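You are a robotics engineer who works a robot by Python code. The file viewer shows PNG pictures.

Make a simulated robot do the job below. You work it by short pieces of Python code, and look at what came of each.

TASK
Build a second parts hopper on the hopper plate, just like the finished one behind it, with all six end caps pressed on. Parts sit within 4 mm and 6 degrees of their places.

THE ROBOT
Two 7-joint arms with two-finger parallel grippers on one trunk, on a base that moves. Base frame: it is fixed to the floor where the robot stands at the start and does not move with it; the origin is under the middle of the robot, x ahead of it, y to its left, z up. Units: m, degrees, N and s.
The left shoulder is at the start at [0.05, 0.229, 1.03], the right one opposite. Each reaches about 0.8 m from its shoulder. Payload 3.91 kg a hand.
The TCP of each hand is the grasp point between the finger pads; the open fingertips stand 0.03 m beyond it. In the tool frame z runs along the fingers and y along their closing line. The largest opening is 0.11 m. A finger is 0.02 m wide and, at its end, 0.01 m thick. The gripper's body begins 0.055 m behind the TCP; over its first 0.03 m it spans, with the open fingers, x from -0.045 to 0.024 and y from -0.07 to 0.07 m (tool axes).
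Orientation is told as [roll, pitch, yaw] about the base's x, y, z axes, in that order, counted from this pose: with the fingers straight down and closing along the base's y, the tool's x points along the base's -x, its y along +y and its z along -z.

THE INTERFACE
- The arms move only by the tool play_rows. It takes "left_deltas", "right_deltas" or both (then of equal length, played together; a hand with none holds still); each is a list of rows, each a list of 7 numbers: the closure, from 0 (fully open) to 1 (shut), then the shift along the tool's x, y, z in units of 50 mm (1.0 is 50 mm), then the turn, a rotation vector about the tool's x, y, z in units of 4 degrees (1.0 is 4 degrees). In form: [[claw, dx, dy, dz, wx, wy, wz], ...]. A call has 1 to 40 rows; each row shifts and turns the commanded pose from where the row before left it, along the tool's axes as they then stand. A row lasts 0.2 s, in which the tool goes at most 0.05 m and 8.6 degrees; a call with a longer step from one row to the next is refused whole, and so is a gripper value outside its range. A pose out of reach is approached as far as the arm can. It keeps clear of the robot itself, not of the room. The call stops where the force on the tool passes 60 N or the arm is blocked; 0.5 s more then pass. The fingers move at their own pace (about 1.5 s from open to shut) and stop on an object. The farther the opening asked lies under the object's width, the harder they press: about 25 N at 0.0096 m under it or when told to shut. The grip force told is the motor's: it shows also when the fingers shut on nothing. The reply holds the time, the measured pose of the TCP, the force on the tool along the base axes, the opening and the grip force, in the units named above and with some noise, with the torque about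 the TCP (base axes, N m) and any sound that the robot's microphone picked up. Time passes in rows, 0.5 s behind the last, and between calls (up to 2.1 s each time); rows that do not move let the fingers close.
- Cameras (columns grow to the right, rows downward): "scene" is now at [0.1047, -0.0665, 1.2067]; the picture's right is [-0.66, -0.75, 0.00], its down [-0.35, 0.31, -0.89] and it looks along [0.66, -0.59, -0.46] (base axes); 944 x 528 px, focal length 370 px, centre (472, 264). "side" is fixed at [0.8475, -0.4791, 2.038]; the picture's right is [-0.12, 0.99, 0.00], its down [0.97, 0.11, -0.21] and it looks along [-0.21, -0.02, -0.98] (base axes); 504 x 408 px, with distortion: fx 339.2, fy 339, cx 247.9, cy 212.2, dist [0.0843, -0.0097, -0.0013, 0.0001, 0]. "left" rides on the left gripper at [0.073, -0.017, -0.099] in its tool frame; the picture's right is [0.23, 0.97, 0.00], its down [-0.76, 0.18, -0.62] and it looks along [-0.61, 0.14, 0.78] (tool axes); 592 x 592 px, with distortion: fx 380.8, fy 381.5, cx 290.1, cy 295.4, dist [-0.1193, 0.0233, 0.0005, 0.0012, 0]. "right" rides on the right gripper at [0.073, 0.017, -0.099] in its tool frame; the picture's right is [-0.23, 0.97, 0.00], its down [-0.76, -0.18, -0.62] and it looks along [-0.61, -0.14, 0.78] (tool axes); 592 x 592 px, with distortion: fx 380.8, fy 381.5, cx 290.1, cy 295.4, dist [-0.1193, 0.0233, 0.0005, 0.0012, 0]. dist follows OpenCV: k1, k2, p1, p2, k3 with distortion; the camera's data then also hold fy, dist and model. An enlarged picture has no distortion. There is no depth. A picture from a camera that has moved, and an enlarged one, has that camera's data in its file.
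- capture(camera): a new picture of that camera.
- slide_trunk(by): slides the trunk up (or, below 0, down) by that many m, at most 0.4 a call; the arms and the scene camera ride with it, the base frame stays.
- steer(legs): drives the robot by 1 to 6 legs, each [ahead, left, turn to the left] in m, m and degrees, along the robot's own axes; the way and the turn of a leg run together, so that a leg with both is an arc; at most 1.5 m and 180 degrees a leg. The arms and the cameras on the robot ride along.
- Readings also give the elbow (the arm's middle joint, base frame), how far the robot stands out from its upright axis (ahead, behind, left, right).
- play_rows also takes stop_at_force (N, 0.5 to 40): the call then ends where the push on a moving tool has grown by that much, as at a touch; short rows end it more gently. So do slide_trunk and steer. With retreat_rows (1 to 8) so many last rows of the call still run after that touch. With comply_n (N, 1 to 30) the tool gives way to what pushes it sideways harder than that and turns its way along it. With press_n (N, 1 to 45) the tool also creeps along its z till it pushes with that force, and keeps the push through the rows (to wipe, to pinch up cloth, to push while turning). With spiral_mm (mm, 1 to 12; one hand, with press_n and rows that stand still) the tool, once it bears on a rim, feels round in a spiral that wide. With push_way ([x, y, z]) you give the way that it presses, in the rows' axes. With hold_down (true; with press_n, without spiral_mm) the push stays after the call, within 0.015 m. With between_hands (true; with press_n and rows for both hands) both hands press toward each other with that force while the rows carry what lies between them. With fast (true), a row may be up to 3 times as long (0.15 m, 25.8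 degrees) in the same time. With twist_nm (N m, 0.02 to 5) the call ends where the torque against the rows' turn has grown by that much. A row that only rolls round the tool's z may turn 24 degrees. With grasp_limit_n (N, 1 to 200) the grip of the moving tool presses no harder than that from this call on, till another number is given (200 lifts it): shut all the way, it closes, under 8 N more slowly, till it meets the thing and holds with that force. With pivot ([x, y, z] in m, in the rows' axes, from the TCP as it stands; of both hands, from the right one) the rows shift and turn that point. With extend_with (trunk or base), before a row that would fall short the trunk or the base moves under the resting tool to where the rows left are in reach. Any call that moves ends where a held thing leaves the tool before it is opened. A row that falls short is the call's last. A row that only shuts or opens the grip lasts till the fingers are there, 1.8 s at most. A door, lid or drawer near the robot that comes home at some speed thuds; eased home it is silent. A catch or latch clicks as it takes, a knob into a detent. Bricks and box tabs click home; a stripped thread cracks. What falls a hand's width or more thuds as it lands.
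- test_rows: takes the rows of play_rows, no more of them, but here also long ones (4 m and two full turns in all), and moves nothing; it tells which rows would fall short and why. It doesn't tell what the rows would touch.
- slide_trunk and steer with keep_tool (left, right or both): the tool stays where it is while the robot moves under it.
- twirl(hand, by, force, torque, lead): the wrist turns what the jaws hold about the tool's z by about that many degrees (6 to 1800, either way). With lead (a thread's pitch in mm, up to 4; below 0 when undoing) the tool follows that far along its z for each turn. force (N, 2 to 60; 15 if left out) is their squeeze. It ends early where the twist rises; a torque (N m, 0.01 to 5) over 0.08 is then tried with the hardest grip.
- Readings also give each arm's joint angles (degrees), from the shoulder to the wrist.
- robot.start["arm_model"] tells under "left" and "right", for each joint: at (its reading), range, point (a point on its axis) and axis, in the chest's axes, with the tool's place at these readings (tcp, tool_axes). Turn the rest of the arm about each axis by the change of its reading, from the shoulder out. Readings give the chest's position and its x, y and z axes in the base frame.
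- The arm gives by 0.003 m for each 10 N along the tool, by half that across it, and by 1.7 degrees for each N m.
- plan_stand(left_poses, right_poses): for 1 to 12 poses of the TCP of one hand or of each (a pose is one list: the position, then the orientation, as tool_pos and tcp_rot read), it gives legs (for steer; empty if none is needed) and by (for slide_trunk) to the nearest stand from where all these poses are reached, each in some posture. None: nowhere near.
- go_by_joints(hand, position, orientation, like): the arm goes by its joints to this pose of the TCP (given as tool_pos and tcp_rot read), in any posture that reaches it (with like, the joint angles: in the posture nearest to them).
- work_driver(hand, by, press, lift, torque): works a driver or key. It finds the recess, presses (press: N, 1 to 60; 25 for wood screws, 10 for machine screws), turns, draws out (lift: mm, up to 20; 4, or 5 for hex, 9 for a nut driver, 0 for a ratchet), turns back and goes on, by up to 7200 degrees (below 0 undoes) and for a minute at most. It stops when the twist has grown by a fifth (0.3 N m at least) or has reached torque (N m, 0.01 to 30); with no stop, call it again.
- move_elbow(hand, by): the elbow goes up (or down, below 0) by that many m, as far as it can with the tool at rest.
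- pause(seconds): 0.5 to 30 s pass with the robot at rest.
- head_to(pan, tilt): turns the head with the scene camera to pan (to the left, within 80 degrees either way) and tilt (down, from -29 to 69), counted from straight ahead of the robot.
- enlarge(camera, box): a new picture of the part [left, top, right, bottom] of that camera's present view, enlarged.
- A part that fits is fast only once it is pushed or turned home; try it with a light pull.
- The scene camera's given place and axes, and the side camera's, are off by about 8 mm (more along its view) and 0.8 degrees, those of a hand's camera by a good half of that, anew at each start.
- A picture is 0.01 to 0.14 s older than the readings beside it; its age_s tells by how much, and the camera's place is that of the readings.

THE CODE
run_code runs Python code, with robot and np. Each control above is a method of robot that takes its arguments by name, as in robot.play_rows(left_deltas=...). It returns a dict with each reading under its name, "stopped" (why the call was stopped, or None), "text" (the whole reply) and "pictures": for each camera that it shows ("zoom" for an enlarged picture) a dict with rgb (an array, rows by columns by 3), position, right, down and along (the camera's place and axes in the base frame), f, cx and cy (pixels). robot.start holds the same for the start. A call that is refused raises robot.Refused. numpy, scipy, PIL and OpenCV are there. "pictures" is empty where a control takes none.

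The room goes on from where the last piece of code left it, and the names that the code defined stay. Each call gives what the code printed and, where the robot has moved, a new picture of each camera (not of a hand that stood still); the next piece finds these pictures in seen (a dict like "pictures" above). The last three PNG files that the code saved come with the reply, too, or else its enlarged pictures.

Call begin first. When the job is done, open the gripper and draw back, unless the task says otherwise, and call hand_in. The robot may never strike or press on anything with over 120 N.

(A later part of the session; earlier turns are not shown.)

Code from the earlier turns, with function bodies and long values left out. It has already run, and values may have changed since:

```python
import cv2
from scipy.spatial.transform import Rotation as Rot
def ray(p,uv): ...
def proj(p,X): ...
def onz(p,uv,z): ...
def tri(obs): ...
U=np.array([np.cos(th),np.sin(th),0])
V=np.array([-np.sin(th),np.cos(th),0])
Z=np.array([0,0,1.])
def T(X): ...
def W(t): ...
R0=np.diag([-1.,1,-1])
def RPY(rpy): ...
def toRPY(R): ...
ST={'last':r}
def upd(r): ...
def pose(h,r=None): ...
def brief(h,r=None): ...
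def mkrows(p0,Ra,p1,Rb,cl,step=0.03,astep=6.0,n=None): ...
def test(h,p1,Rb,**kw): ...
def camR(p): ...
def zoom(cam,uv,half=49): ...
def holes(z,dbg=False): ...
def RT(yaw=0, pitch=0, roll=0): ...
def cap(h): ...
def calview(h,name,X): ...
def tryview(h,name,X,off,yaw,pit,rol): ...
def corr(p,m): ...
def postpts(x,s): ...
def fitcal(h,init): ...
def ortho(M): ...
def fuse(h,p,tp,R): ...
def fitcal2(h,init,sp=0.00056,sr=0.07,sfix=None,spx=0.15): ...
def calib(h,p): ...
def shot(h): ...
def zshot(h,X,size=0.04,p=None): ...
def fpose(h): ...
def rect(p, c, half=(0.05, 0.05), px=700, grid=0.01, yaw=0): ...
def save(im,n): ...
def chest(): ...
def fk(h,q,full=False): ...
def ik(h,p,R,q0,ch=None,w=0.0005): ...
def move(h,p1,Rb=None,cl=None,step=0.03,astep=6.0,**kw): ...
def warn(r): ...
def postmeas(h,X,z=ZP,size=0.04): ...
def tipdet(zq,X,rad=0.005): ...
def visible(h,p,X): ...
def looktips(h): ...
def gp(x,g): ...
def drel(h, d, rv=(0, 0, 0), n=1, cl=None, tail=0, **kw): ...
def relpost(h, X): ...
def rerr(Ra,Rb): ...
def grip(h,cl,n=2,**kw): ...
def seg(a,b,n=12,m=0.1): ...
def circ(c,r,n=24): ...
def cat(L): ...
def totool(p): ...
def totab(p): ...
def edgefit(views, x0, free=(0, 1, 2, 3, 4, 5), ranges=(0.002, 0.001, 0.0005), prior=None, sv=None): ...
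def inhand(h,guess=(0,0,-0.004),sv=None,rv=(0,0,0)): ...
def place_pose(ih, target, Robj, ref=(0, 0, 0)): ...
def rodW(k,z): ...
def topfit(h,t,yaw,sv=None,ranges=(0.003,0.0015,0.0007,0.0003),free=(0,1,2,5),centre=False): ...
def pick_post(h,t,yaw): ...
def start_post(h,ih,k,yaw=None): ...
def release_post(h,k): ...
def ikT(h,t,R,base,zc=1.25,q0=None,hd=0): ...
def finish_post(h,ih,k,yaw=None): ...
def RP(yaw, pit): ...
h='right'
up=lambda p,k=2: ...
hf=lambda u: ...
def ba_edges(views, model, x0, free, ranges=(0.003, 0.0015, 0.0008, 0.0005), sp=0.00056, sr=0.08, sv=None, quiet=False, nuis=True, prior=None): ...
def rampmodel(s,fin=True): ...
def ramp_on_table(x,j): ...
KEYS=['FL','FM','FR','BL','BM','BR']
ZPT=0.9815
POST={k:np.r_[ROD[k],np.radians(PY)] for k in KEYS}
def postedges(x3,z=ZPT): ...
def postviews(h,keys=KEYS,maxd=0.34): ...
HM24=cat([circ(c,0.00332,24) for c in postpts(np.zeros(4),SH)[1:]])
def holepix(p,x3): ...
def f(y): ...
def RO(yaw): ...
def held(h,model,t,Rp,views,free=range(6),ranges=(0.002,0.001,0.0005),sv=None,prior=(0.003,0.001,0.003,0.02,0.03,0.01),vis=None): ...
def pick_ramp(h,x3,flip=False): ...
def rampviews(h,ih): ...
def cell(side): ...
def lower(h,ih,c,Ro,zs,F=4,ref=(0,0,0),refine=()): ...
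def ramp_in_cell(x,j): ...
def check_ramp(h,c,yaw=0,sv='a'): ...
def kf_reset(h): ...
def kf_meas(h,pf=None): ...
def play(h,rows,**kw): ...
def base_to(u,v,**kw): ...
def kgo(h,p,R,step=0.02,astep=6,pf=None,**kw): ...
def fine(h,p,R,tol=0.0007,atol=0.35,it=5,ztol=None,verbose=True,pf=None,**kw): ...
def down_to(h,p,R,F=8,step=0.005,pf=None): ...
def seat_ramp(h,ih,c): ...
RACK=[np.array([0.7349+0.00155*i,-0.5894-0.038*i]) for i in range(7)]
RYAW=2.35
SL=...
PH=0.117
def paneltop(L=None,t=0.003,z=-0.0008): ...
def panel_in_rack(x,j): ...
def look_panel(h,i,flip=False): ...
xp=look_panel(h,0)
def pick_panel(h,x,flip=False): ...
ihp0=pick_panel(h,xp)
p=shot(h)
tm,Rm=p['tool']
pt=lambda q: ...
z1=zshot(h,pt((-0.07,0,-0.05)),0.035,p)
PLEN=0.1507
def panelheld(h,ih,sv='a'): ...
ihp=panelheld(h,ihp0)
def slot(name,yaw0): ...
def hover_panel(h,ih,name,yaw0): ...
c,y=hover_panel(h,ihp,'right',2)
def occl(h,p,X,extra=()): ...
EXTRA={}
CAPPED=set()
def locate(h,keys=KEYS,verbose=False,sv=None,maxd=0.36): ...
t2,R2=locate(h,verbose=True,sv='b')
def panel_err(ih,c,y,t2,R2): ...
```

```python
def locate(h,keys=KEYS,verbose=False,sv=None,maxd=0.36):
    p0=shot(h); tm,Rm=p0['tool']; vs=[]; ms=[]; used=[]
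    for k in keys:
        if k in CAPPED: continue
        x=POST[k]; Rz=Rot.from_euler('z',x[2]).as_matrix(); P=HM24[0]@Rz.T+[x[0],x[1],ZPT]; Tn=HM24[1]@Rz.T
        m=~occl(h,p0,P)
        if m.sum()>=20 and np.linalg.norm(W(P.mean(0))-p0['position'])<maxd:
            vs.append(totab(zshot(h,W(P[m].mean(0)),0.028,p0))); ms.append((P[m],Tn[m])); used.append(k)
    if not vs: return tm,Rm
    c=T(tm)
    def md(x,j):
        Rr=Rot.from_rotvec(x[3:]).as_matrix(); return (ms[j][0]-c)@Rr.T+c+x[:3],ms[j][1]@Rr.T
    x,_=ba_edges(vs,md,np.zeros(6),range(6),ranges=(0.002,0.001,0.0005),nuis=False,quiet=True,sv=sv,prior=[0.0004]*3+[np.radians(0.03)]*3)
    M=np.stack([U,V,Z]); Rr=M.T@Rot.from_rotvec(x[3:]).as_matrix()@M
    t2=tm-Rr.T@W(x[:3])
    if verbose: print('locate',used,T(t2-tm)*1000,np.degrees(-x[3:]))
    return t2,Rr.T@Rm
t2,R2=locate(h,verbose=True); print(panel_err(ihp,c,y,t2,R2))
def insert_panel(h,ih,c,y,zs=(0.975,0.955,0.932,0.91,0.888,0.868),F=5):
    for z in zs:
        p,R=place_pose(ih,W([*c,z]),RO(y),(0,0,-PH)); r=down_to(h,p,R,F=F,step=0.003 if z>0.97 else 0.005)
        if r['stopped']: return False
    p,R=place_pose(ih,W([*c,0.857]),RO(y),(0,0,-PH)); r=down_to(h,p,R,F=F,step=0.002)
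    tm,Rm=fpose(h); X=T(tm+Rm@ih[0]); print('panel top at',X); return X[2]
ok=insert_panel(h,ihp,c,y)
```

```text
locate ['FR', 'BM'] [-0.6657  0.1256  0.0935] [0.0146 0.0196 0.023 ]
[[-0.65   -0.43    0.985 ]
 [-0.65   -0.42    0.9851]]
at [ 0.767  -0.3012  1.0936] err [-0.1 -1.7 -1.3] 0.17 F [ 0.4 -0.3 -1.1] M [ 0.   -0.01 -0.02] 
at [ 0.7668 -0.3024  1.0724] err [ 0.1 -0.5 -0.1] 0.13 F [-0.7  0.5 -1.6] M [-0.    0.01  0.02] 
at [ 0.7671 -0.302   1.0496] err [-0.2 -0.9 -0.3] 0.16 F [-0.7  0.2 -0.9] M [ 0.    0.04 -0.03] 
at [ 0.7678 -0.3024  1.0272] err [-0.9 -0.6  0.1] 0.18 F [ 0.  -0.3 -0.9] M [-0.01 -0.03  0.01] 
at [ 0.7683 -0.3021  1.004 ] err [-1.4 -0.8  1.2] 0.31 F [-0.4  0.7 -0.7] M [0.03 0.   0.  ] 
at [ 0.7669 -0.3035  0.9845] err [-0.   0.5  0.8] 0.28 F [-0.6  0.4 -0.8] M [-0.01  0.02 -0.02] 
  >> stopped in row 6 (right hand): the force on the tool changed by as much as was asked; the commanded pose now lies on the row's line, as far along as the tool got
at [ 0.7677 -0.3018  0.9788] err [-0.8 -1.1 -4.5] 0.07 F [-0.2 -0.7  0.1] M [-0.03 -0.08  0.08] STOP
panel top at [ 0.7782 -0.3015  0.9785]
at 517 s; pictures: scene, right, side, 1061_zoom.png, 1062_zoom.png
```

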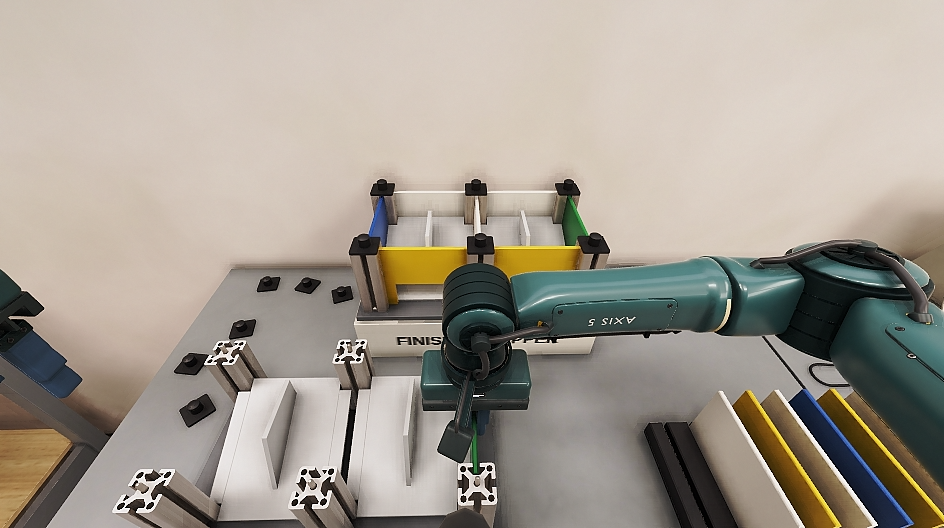

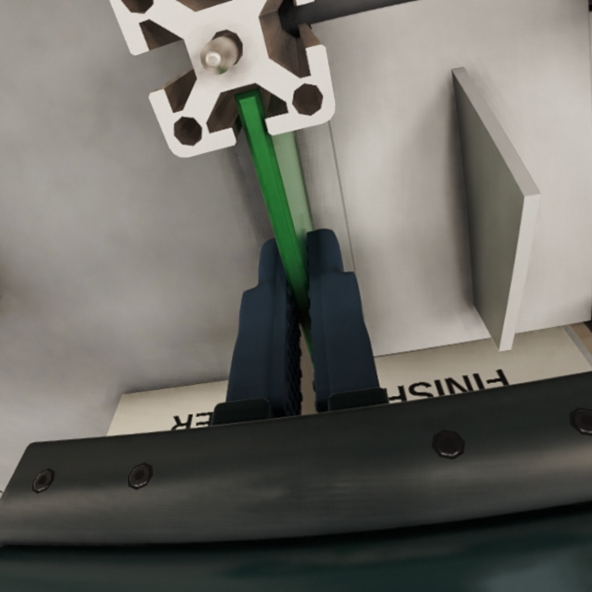

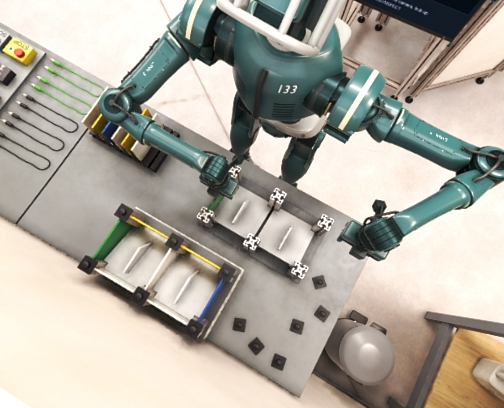

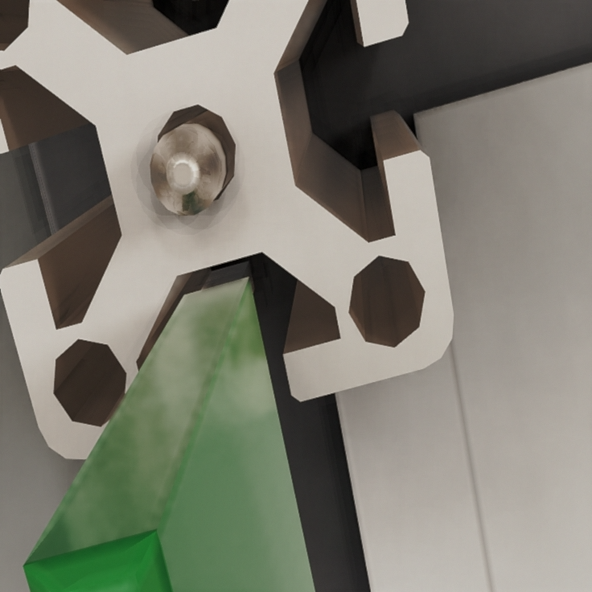

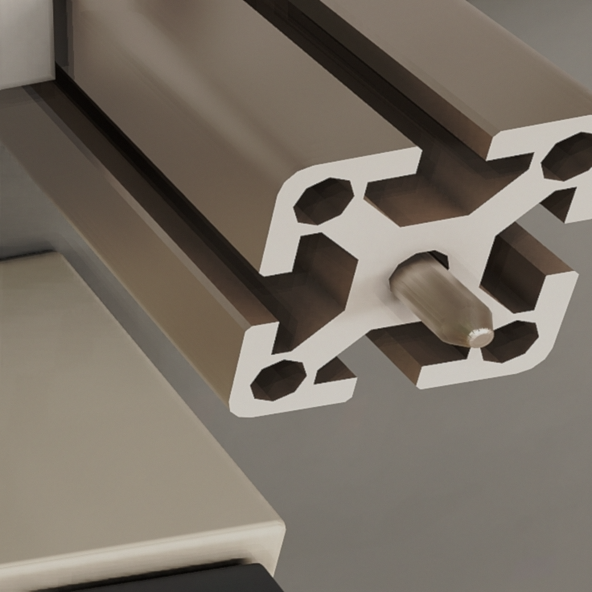

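```python
def release_panel(h):
    grip(h,0.85); EXTRA.pop(h,None); r=drel(h,(0,0,0.04),n=6,stop_at_force=6); drel(h,(0,0,0.06),n=3)
def fetch_panel(h,i,flip):
    p0,_=pose(h)
    yaw=RYAW-(180 if flip else 0)
    x=look_panel(h,i,flip); assert abs(x[4]-0.151)<0.002 and np.abs(x[:2]-RACK[i]).max()<0.003
    ih0=pick_panel(h,x,flip); ih=panelheld(h,ih0)
    EXTRA[h]=[((-0.09,-0.004,-0.002),(0.068,0.004,0.119))]
    return ih
release_panel(h)
ihp=fetch_panel(h,1,False)
c,y=hover_panel(h,ihp,'div',2)
t2,R2=locate(h,verbose=True); e=panel_err(ihp,c,y,t2,R2); print(e)
if np.abs(e[:,1]).max()<0.9 and np.abs(e[:,0]).max()<1.2: ok=insert_panel(h,ihp,c,y)
```

```text
panel [ 0.7368 -0.6274  0.971 ] 2.22 L 0.1518 off [ 0.3072 -0.0415]
fine right [[-2.2, -3.9, -12.9, 0.46], [0.1, 1.0, -0.2, 0.37]]
at [ 0.7266 -0.6284  0.9731] err [ 0.2  0.6 -1.1] 0.33 F [ 0.7 -0.2  0.6] M [ 0.02 -0.01 -0.01] 
fine right [[0.2, 0.6, -1.1, 0.33]]
right T [ 0.7264 -0.6291  0.974 ] rpy [-0.1, -0.2, -23.4] F [0.3, 0.5, 0.7] w 0.0055 gf 25.3 stop: None J [67.2, 84.8, -86.2, 130.9, -104.4, 77.0, -134.4]
right T [ 0.7268 -0.6294  1.1296] rpy [0.0, -0.1, -23.4] F [-0.9, -0.6, -1.1] w 0.0055 gf 24.9 stop: None J [82.7, 85.3, -67.1, 132.0, -79.9, 101.9, -134.4]
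panel in tool [-9.9761 -0.0545  2.1684] turn [-0.1714  0.1065 -0.0898] bottom [ -9.3862   0.2947 119.1664]
right T [ 0.7607 -0.1329  1.1313] rpy [-0.1, -0.2, -23.4] F [0.4, 0.0, -1.0] w 0.0055 gf 24.7 stop: None J [95.1, -13.8, -82.2, 80.3, -86.2, 97.4, -87.3]
fine right [[1.7, -0.6, 0.6, 0.26], [-0.7, 0.6, 0.3, 0.25]]
at [ 0.7631 -0.1341  1.1022] err [-1.5  0.6  1.9] 0.18 F [ 0.   0.  -0.8] M [ 0.    0.02 -0.01] 
locate ['FM', 'FR', 'BL', 'BR'] [-0.0312  0.4511  0.1861] [0.0312 0.0605 0.011 ]
fine right [[-1.5, 0.6, 1.9, 0.19], [-0.6, 0.6, 0.2, 0.24], [-0.6, -0.4, -0.4, 0.2]]
locate ['FM', 'FR', 'BL', 'BR'] [-0.2518  0.1972  0.5864] [-0.0319  0.0574  0.049 ]
[[0.88   0.67   0.9853]
 [0.88   0.42   0.9857]]
at [ 0.7617 -0.1328  1.0939] err [-0.1 -0.7  0.2] 0.49 F [-0.8  0.1 -1.7] M [-0.02  0.02  0.  ] 
at [ 0.7618 -0.133   1.0758] err [-0.2 -0.5 -1.7] 0.47 F [-0.1 -0.9 -0.8] M [ 0.01  0.04 -0.01] 
at [ 0.7625 -0.1341  1.0504] err [-0.9  0.6  0.7] 0.07 F [ 0.1 -0.3 -0.7] M [-0.02  0.01 -0.03] 
at [ 0.7618 -0.1323  1.0307] err [-0.2 -1.2 -1.6] 0.11 F [ 1.1 -1.4 -1.7] M [-0.07  0.01  0.03] 
at [ 0.7611 -0.1344  1.0064] err [0.4 0.9 0.7] 0.13 F [-0.   0.5 -0.6] M [0.   0.   0.01] 
at [ 0.762  -0.1331  0.9888] err [-0.4 -0.4 -1.6] 0.13 F [ 0.5  0.  -1.2] M [-0.01 -0.    0.06] 
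  >> stopped in row 6 (right hand): the force on the tool changed by as much as was asked; the commanded pose now lies on the row's line, as far along as the tool got
at [ 0.7618 -0.1327  0.9807] err [-0.2 -0.8 -4.5] 0.11 F [-0.  -0.7 -0.1] M [-0.01  0.    0.  ] STOP
panel top at [ 0.7718 -0.1324  0.9785]
at 550 s; pictures: scene, right, side, b.png, a.png
```

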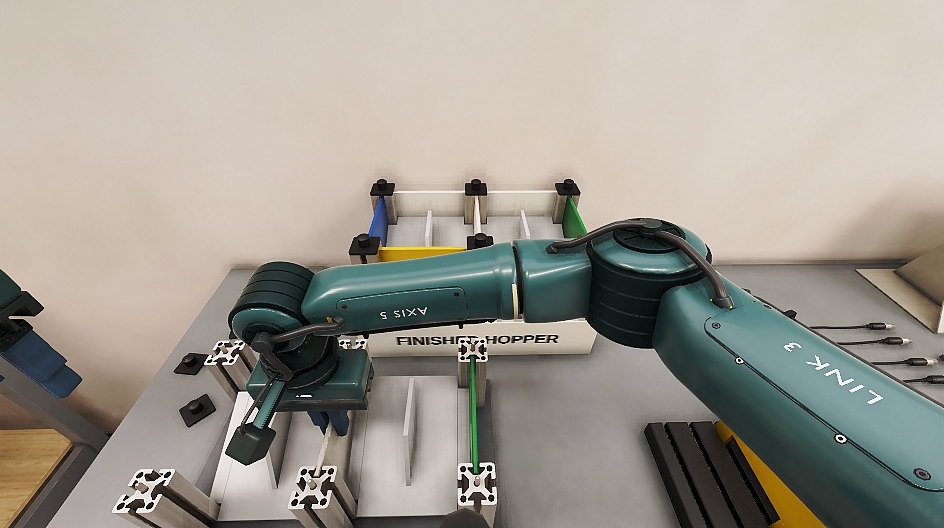

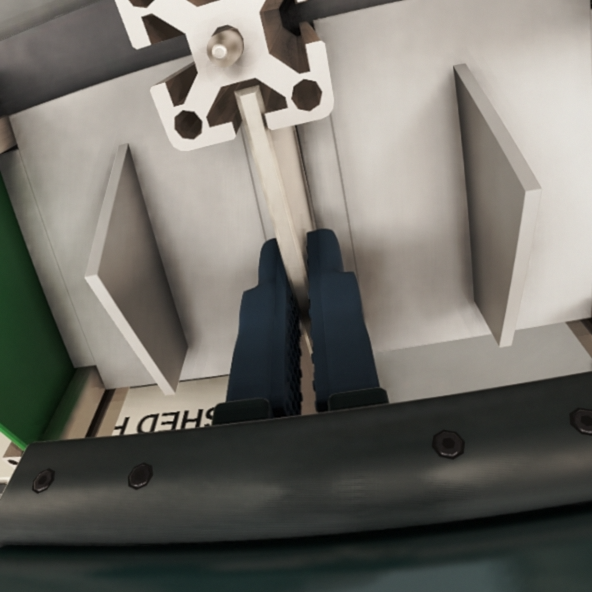

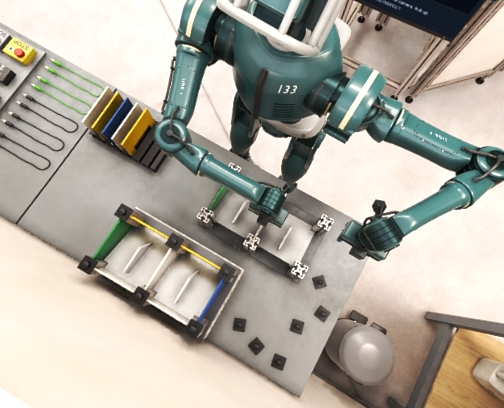

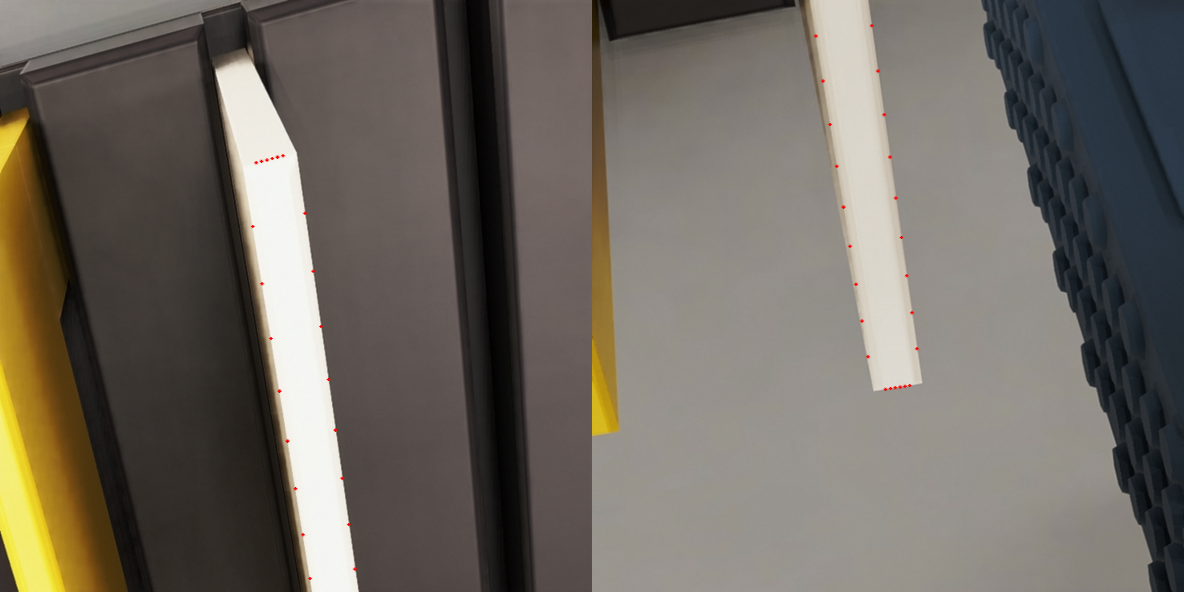

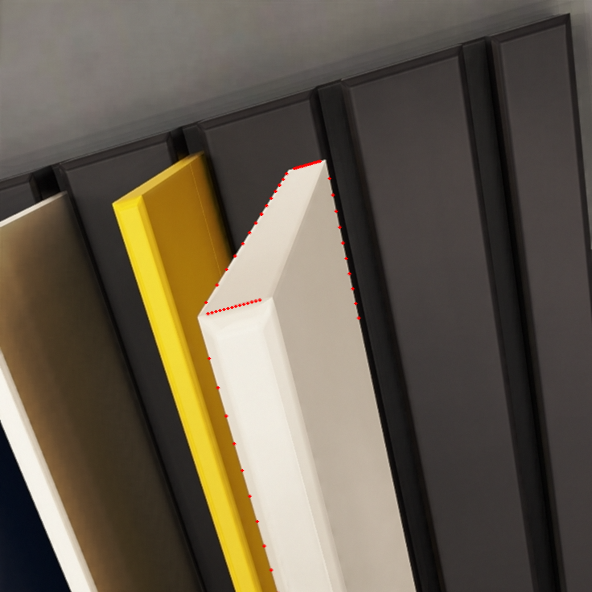

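```python
release_panel(h)
move(h,W([0.78,-0.42,1.10]),RT(0))
base_to(0.375,-0.24)
ihp=fetch_panel(h,2,False)
move(h,W([0.75,-0.45,1.13]),RT(-88),step=0.025,astep=6)
c,y=hover_panel(h,ihp,'frontR',-88)
t2,R2=locate(h,verbose=True); e=panel_err(ihp,c,y,t2,R2); print(e)
if np.abs(e[:,1]).max()<0.9 and np.abs(e[:,0]).max()<1.2: ok=insert_panel(h,ihp,c,y)
```

```text
base [ 0.377  -0.241   1.2519] [0.2391, -0.3827, -25.3]
panel [ 0.7399 -0.6646  0.971 ] 2.31 L 0.1518 off [1.8508 0.8056]
fine right [[0.7, 0.3, -12.6, 0.23], [-1.0, -0.3, -0.7, 0.6], [-0.5, -2.1, 0.8, 0.56], [-0.3, -0.7, -0.3, 0.36]]
at [ 0.7307 -0.666   0.9723] err [-0.9  1.  -0.3] 0.32 F [-0.2  1.1  0.2] M [ 0.    0.01 -0.03] 
fine right [[-0.9, 1.0, -0.3, 0.32]]
right T [ 0.7303 -0.6664  0.9732] rpy [0.1, 0.2, -23.0] F [-0.4, -0.2, 0.1] w 0.0054 gf 24.7 stop: None J [70.4, 86.5, -86.8, 112.2, -97.3, 75.6, -155.7]
right T [ 0.7303 -0.6659  1.1291] rpy [0.2, 0.2, -23.0] F [-0.2, 0.5, -0.9] w 0.0054 gf 25.5 stop: None J [82.8, 87.6, -70.1, 113.7, -85.0, 101.9, -155.8]
panel in tool [-8.8625 -0.1298  1.3026] turn [-0.1352 -0.1993 -0.0651] bottom [ -9.7402   0.1471 118.299 ]
right T [ 0.6874 -0.212   1.1345] rpy [0.1, 0.2, -113.9] F [0.1, 0.4, -0.3] w 0.0054 gf 25.2 stop: None J [93.7, 10.1, -79.7, 112.2, -82.6, 98.6, 11.4]
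fine right [[2.6, -0.9, -3.6, 0.34], [-0.2, 0.2, 0.7, 0.58], [-0.2, -0.5, 0.7, 0.4], [0.3, 0.0, 1.0, 0.35]]
at [ 0.6894 -0.212   1.104 ] err [-0.  -0.2 -0.6] 0.39 F [-0.2  0.  -1.5] M [0.01 0.   0.01] 
locate ['FM', 'BR'] [-0.2659  0.1675  0.104 ] [ 0.007  -0.0001 -0.0386]
fine right [[-0.0, -0.2, -0.6, 0.39], [-0.3, -0.5, 0.1, 0.36], [-0.2, -0.1, 0.2, 0.21]]
locate ['FM', 'BR'] [-0.482  -0.2145 -0.002 ] [ 0.0007  0.0125 -0.0294]
[[-0.27    0.12    0.9849]
 [-0.27    0.63    0.9847]]
  >> stopped in row 4 (right hand): the force on the tool changed by as much as was asked; the commanded pose now lies on the row's line, as far along as the tool got
at [ 0.6901 -0.211   1.0986] err [-0.8 -1.2 -5.2] 0.23 F [-0.7 -0.2  0.8] M [ 0.11  0.01 -0.04] STOP
at 582 s; pictures: scene, right, left, side, b.png, a.png
```

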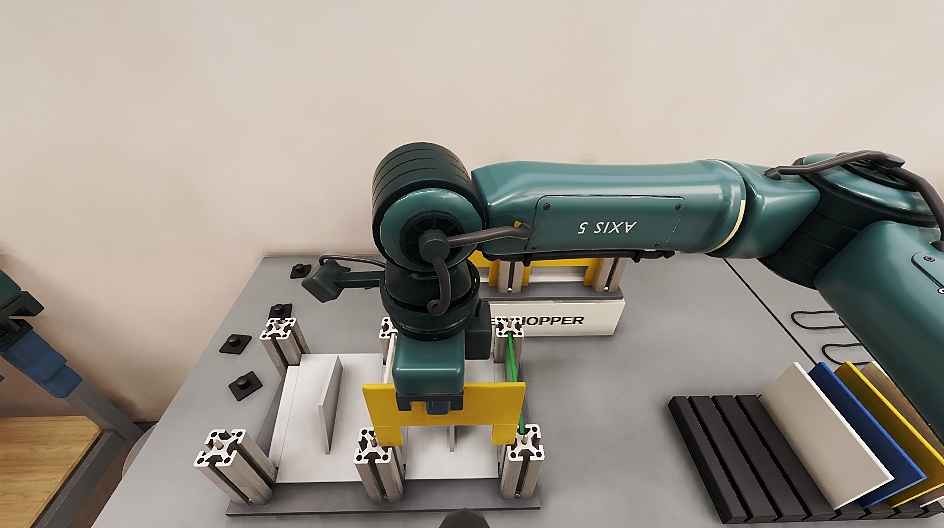

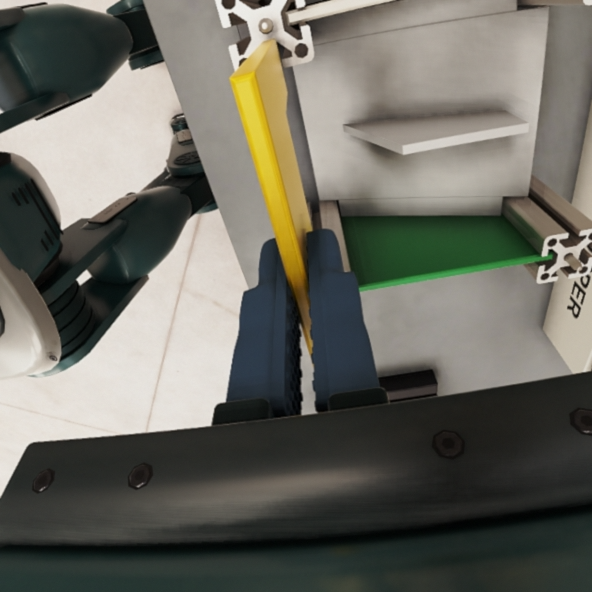

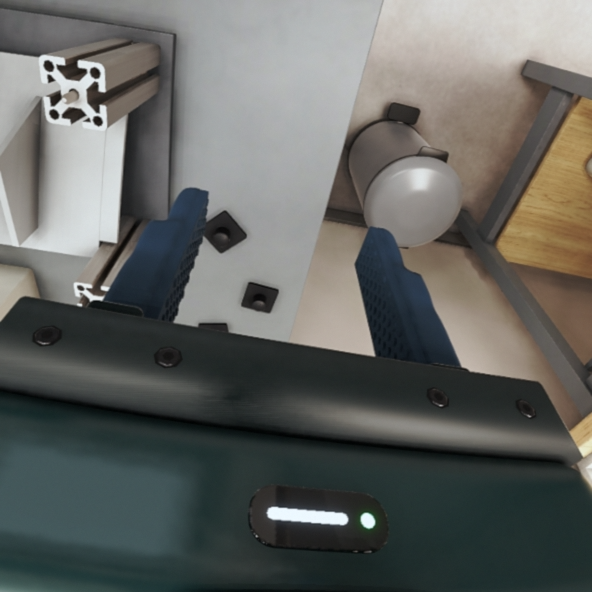

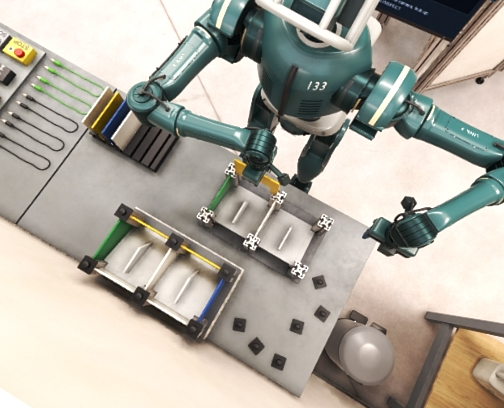

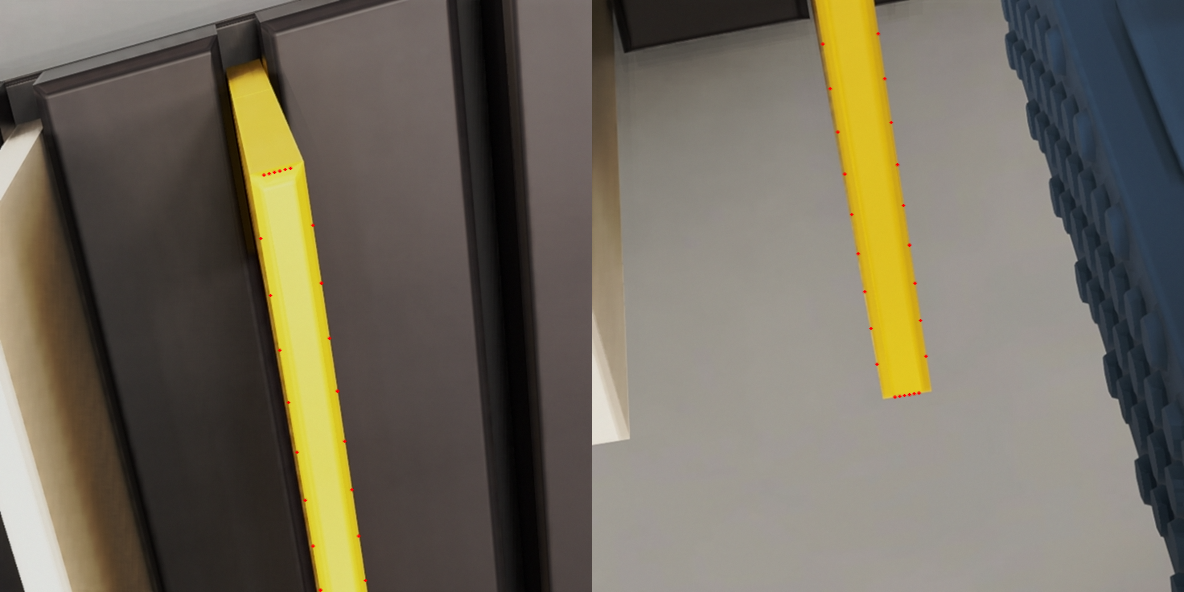

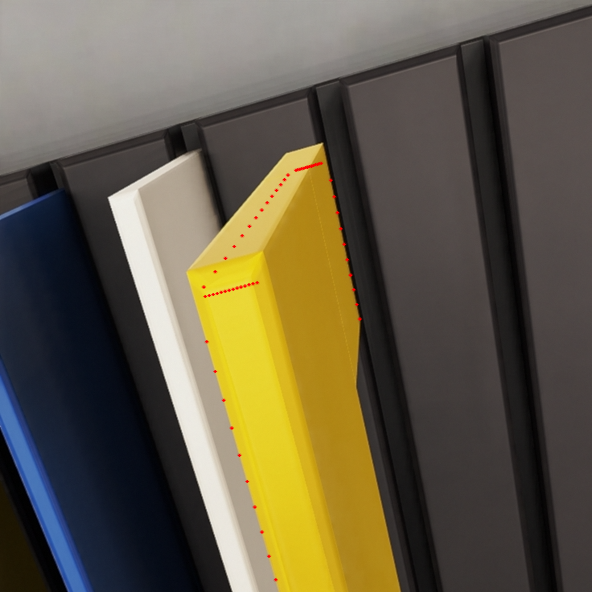

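```python
drel(h,(0,0,0.012),n=3)
def panelheld(h,ih,sv='a'):
    L=PLEN/2; t=0.003; z0=-0.0012; z1=-PH+0.0012
    ends=[seg((-L,-t,z0),(-L,t,z0),14,0.15),seg((-L,-t,z1),(-L,t,z1),14,0.15)]
    sides=[seg((-L,-t,z0),(-L,-t,z1),14,0.05),seg((-L,-t,z0),(-0.045,-t,z0),12,0.1),seg((-L,t,z1),(-0.05,t,z1),10,0.1)]
    p=shot(h); tm,Rm=p['tool']; v=totool(zshot(h,tm+Rm@(ih[0]+ih[1]@np.array((-0.066,0,-0.05))),0.035,p))
    def mk(M,Rp):
        def md(x,j):
            Rr=Rot.from_rotvec(x[3:]).as_matrix()@Rp; return M[0]@Rr.T+x[:3],M[1]@Rr.T
        return md
    # coarse: scan the shift along the panel for the strongest edges
    im=cv2.GaussianBlur(v['rgb'].astype(np.float32),(0,0),1.5); M=cat(ends+sides[:1]); best=[]
    for dx in np.arange(-0.005,0.0051,0.0002):
        X,Tn=mk(M,ih[1])(np.r_[ih[0]+[dx,0,0],0,0,0],0); uv=proj(v,X); tt=proj(v,X+Tn*1e-4)-uv; tt/=np.linalg.norm(tt,axis=1)[:,None]; nn=np.stack([-tt[:,1],tt[:,0]],1)
        s=lambda g:cv2.remap(im,g[None,:,0].astype(np.float32),g[None,:,1].astype(np.float32),cv2.INTER_LINEAR)[0]
        best.append((np.linalg.norm(s(uv+2.5*nn)-s(uv-2.5*nn),axis=1).mean(),dx))
    dx=max(best)[1]
    x,_=ba_edges([v],mk(cat(ends+sides),ih[1]),np.r_[ih[0]+[dx,0,0],0,0,0],(0,1,3,4,5),ranges=(0.0008,0.0005,0.0004),nuis=False,quiet=True,sv=sv,prior=(0.003,0.0002,1,0.003,0.01,0.003))
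    Rp=Rot.from_rotvec(x[3:]).as_matrix()@ih[1]
    print('dx',round(dx*1000,1),'panel in tool',x[:3]*1000,'turn',np.degrees(x[3:]),'bottom',(x[:3]+Rp@[0,0,-PH])*1000); return x[:3],Rp
ihp=panelheld(h,(np.array([-0.008,0,0.0013]),R0.copy()))
```

```text
dx 1.0 panel in tool [-6.9076 -0.1543  1.3   ] turn [-0.1462 -0.1351 -0.0301] bottom [ -7.1834   0.1443 118.2993]
at 583 s; pictures: scene, right, side, a.png
```

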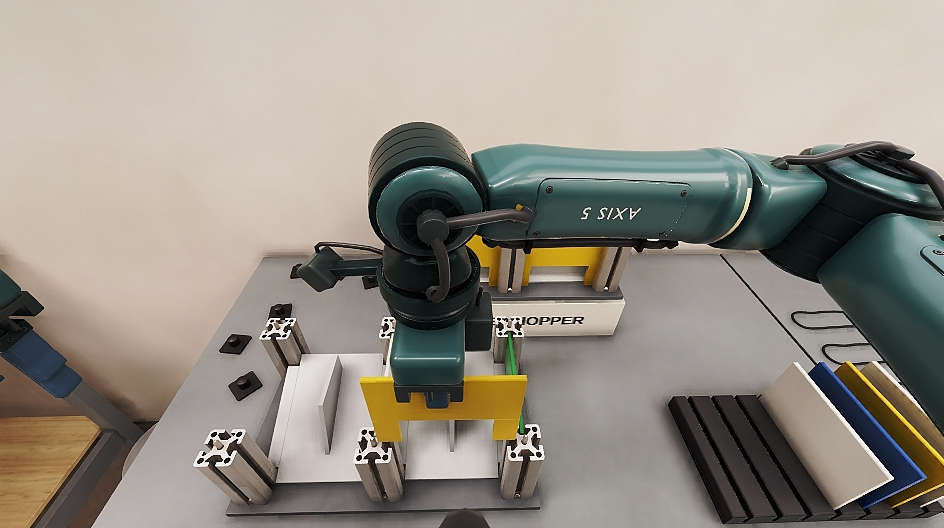

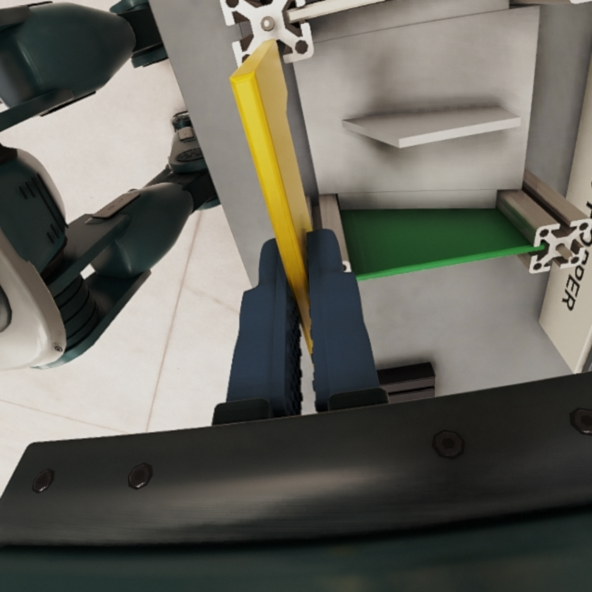

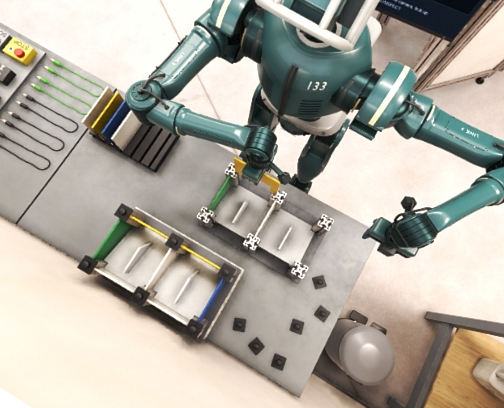

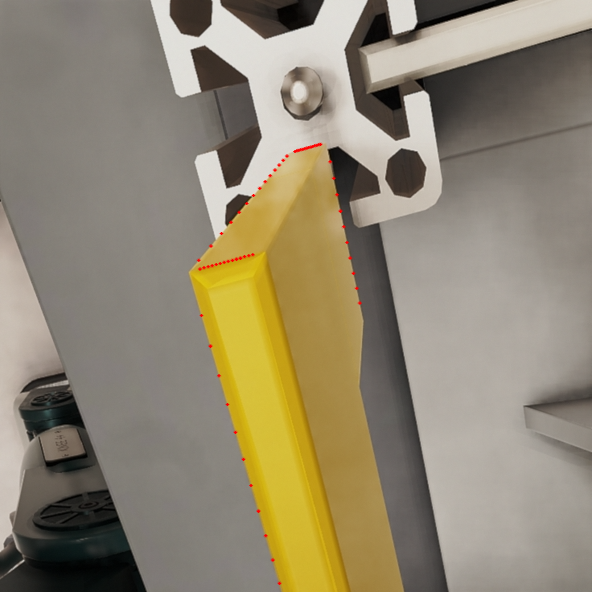

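```python
def align_panel(h,ih,c,y):
    p,R=place_pose(ih,W([*c,0.985]),RO(y),(0,0,-PH)); fine(h,p,R,tol=0.0006,atol=0.35,pf=locate,stop_at_force=4)
    t2,R2=locate(h,verbose=True); e=panel_err(ih,c,y,t2,R2); print(e)
    return np.abs(e[:,1]).max()<0.9 and np.abs(e[:,0]).max()<1.1
if align_panel(h,ihp,c,y): ok=insert_panel(h,ihp,c,y)
```

```text
fine right [[0.2, -1.9, -6.7, 0.4], [-0.2, 0.1, 0.5, 0.21]]
locate ['FM', 'BR'] [-0.4725 -0.0718 -0.0411] [-0.0025  0.0036 -0.0067]
[[0.38   0.13   0.9843]
 [0.38   0.5    0.9847]]
at [ 0.6902 -0.2143  1.0934] err [-0.8  0.2 -0.1] 0.19 F [-1.1 -0.1 -0.3] M [ 0.06 -0.01  0.  ] 
at [ 0.6903 -0.2155  1.0742] err [-0.9  1.3 -0.9] 0.24 F [-0.1  0.4 -0.4] M [0.05 0.04 0.02] 
at [ 0.6905 -0.2137  1.0509] err [-1.1 -0.5 -0.6] 0.36 F [ 0.1  0.8 -0.4] M [-0.05  0.03 -0.02] 
at [ 0.6893 -0.2139  1.0293] err [ 0.1 -0.3 -1. ] 0.34 F [-0.3 -0.6 -0.6] M [-0.01 -0.02  0.  ] 
at [ 0.689  -0.2142  1.0067] err [ 0.4  0.  -0.4] 0.3 F [ 0.   0.4 -1.4] M [-0.    0.03 -0.01] 
at [ 0.6893 -0.2153  0.9877] err [ 0.1  1.1 -1.4] 0.31 F [ 0.1  1.  -1. ] M [0.03 0.03 0.  ] 
  >> stopped in row 6 (right hand): the force on the tool changed by as much as was asked; the commanded pose now lies on the row's line, as far along as the tool got
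at [ 0.6896 -0.2146  0.9784] err [-0.2  0.4 -3.1] 0.24 F [-0.1  0.3  0.6] M [0.04 0.02 0.  ] STOP
panel top at [ 0.6897 -0.2215  0.9771]
at 593 s; pictures: scene, right, side, 1237_zoom.png, 1239_zoom.png, 1240_zoom.png
```

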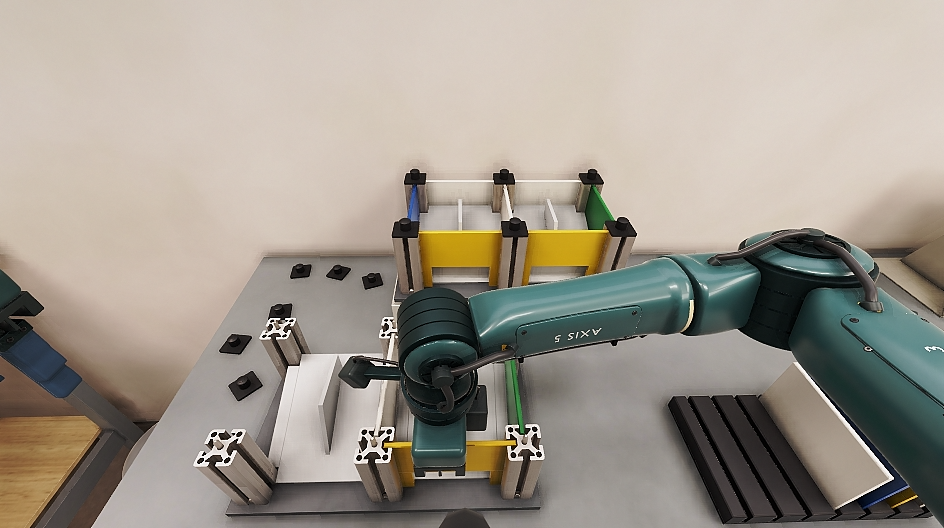

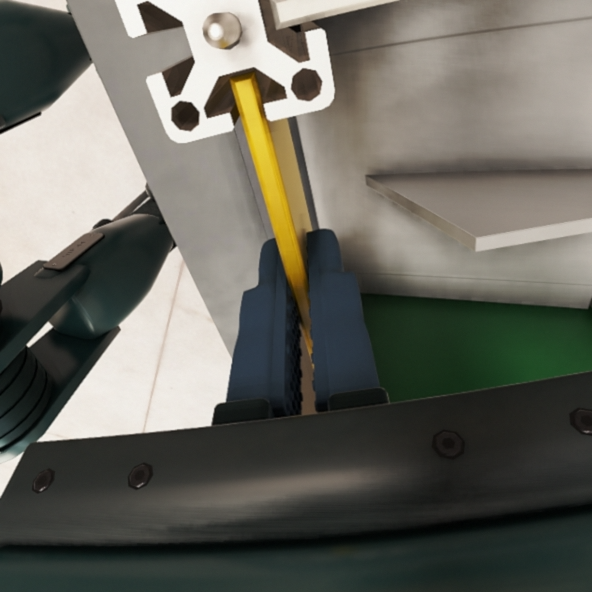

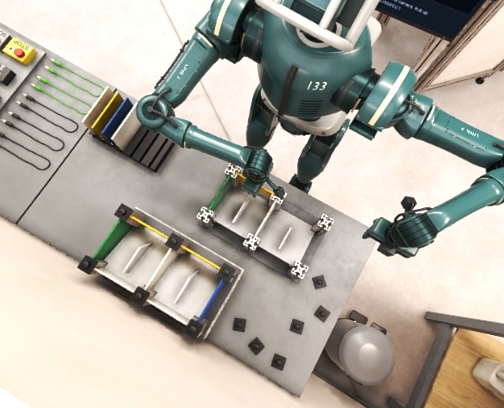

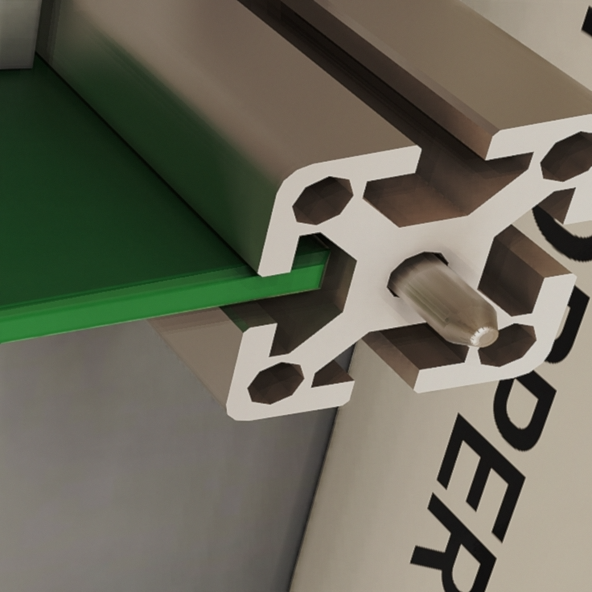

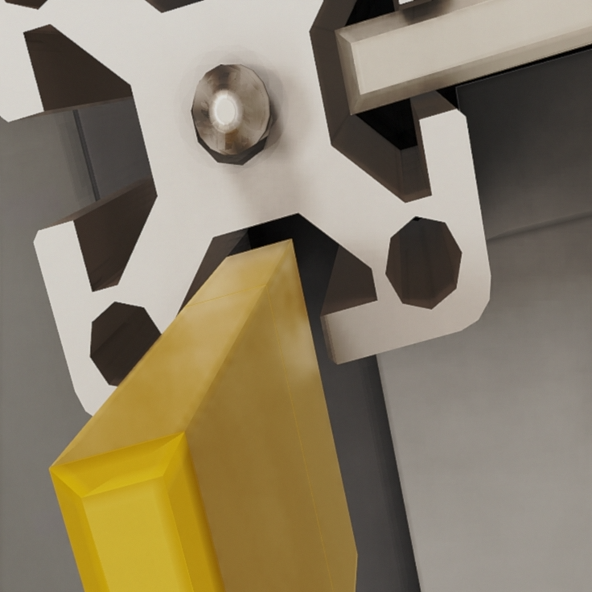

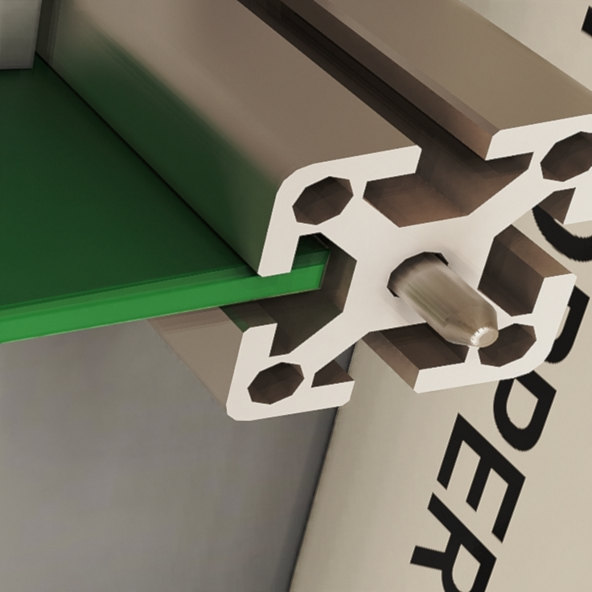

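```python
release_panel(h)
move(h,W([0.75,-0.45,1.09]),RT(-110),astep=8)
ihp=fetch_panel(h,3,True)
move(h,W([0.77,-0.45,1.13]),RT(-88),step=0.025,astep=6)
c,y=hover_panel(h,ihp,'backR',-88)
if align_panel(h,ihp,c,y): ok=insert_panel(h,ihp,c,y)
```

```text
panel [ 0.7392 -0.7038  0.971 ] 2.28 L 0.1514 off [-0.3724 -0.3557]
fine right [[0.7, -1.9, -13.0, 0.24], [-0.7, -1.2, 0.3, 0.21]]
at [ 0.7502 -0.7042  0.9721] err [-1.   0.9 -0.1] 0.16 F [-0.  -0.1  0.4] M [-0.    0.01  0.02] 
fine right [[-1.0, 0.9, -0.1, 0.16]]
right T [ 0.75   -0.705   0.9724] rpy [-0.1, -0.2, 156.8] F [-0.7, 0.0, -0.3] w 0.0056 gf 24.9 stop: None J [69.6, 85.4, -84.8, 103.3, -95.1, 75.9, 16.2]
right T [ 0.7464 -0.7045  1.1307] rpy [0.1, -0.2, 156.7] F [0.1, -1.1, -0.2] w 0.0056 gf 24.8 stop: None J [81.7, 86.7, -69.1, 105.0, -87.1, 102.5, 16.3]
dx 0.2 panel in tool [-11.0221  -0.1072   1.1343] turn [-0.0638  0.1221 -0.0055] bottom [-10.4455   0.0232 118.1328]
right T [ 0.8565 -0.2033  1.129 ] rpy [-0.1, -0.2, -113.4] F [0.3, 0.2, -1.0] w 0.0056 gf 24.9 stop: None J [94.0, 4.6, -82.9, 74.2, -88.1, 98.4, -22.2]
fine right [[3.1, -0.5, 2.5, 0.17], [-0.2, 0.0, -0.5, 0.31]]
at [ 0.8613 -0.204   1.1047] err [-2.1  0.3 -1.6] 0.33 F [-0.5 -0.  -0.5] M [-0.02 -0.03  0.02] 
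locate ['FM', 'FR', 'BM'] [-0.4712  0.2097 -0.1752] [-0.0369 -0.0146  0.0175]
fine right [[-2.1, 0.3, -1.6, 0.33], [-1.1, 1.0, -0.3, 0.4], [-1.1, -0.1, -0.7, 0.47], [-1.1, -0.7, -0.7, 0.24], [-0.7, -0.2, -0.1, 0.22], [-0.7, 0.1, -0.2, 0.25]]
fine right [[-0.7, 0.1, -0.2, 0.25], [-0.7, 0.5, -0.3, 0.31], [0.2, 0.5, -0.0, 0.3]]
locate ['FM', 'FR', 'BM'] [ 0.0985  0.7617 -0.0912] [-0.0418 -0.0163 -0.004 ]
[[ 0.2     0.15    0.9852]
 [ 0.2    -0.56    0.9849]]
at [ 0.8586 -0.2051  1.0944] err [ 0.6  1.3 -1.4] 0.13 F [ 0.2 -0.  -1.6] M [0.   0.01 0.03] 
at [ 0.8589 -0.2051  1.0748] err [ 0.3  1.4 -1.7] 0.12 F [ 0.5 -0.6 -1.1] M [ 0.01 -0.   -0.04] 
at [ 0.8581 -0.2026  1.0508] err [ 1.1 -1.1 -0.8] 0.02 F [ 1.   0.  -1.3] M [ 0.03 -0.03  0.03] 
at [ 0.8586 -0.2018  1.0269] err [ 0.6 -2.   1.1] 0.09 F [ 0.   0.1 -0.9] M [ 0.02 -0.   -0.01] 
at [ 0.8597 -0.2043  1.0063] err [-0.5  0.5 -0.2] 0.15 F [ 0.5 -0.5 -1.5] M [-0.02  0.01  0.01] 
at [ 0.8593 -0.2042  0.9863] err [-0.1  0.5 -0.2] 0.09 F [-0.7  0.8 -0.6] M [0.   0.04 0.  ] 
  >> stopped in row 6 (right hand): the force on the tool changed by as much as was asked; the commanded pose now lies on the row's line, as far along as the tool got
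at [ 0.8588 -0.2037  0.979 ] err [ 0.4 -0.  -3.9] 0.14 F [ 0.4  0.1 -0.1] M [ 0.06  0.02 -0.01] STOP
panel top at [ 0.8591 -0.2147  0.9779]
at 632 s; pictures: scene, right, side, b.png, a.png
```

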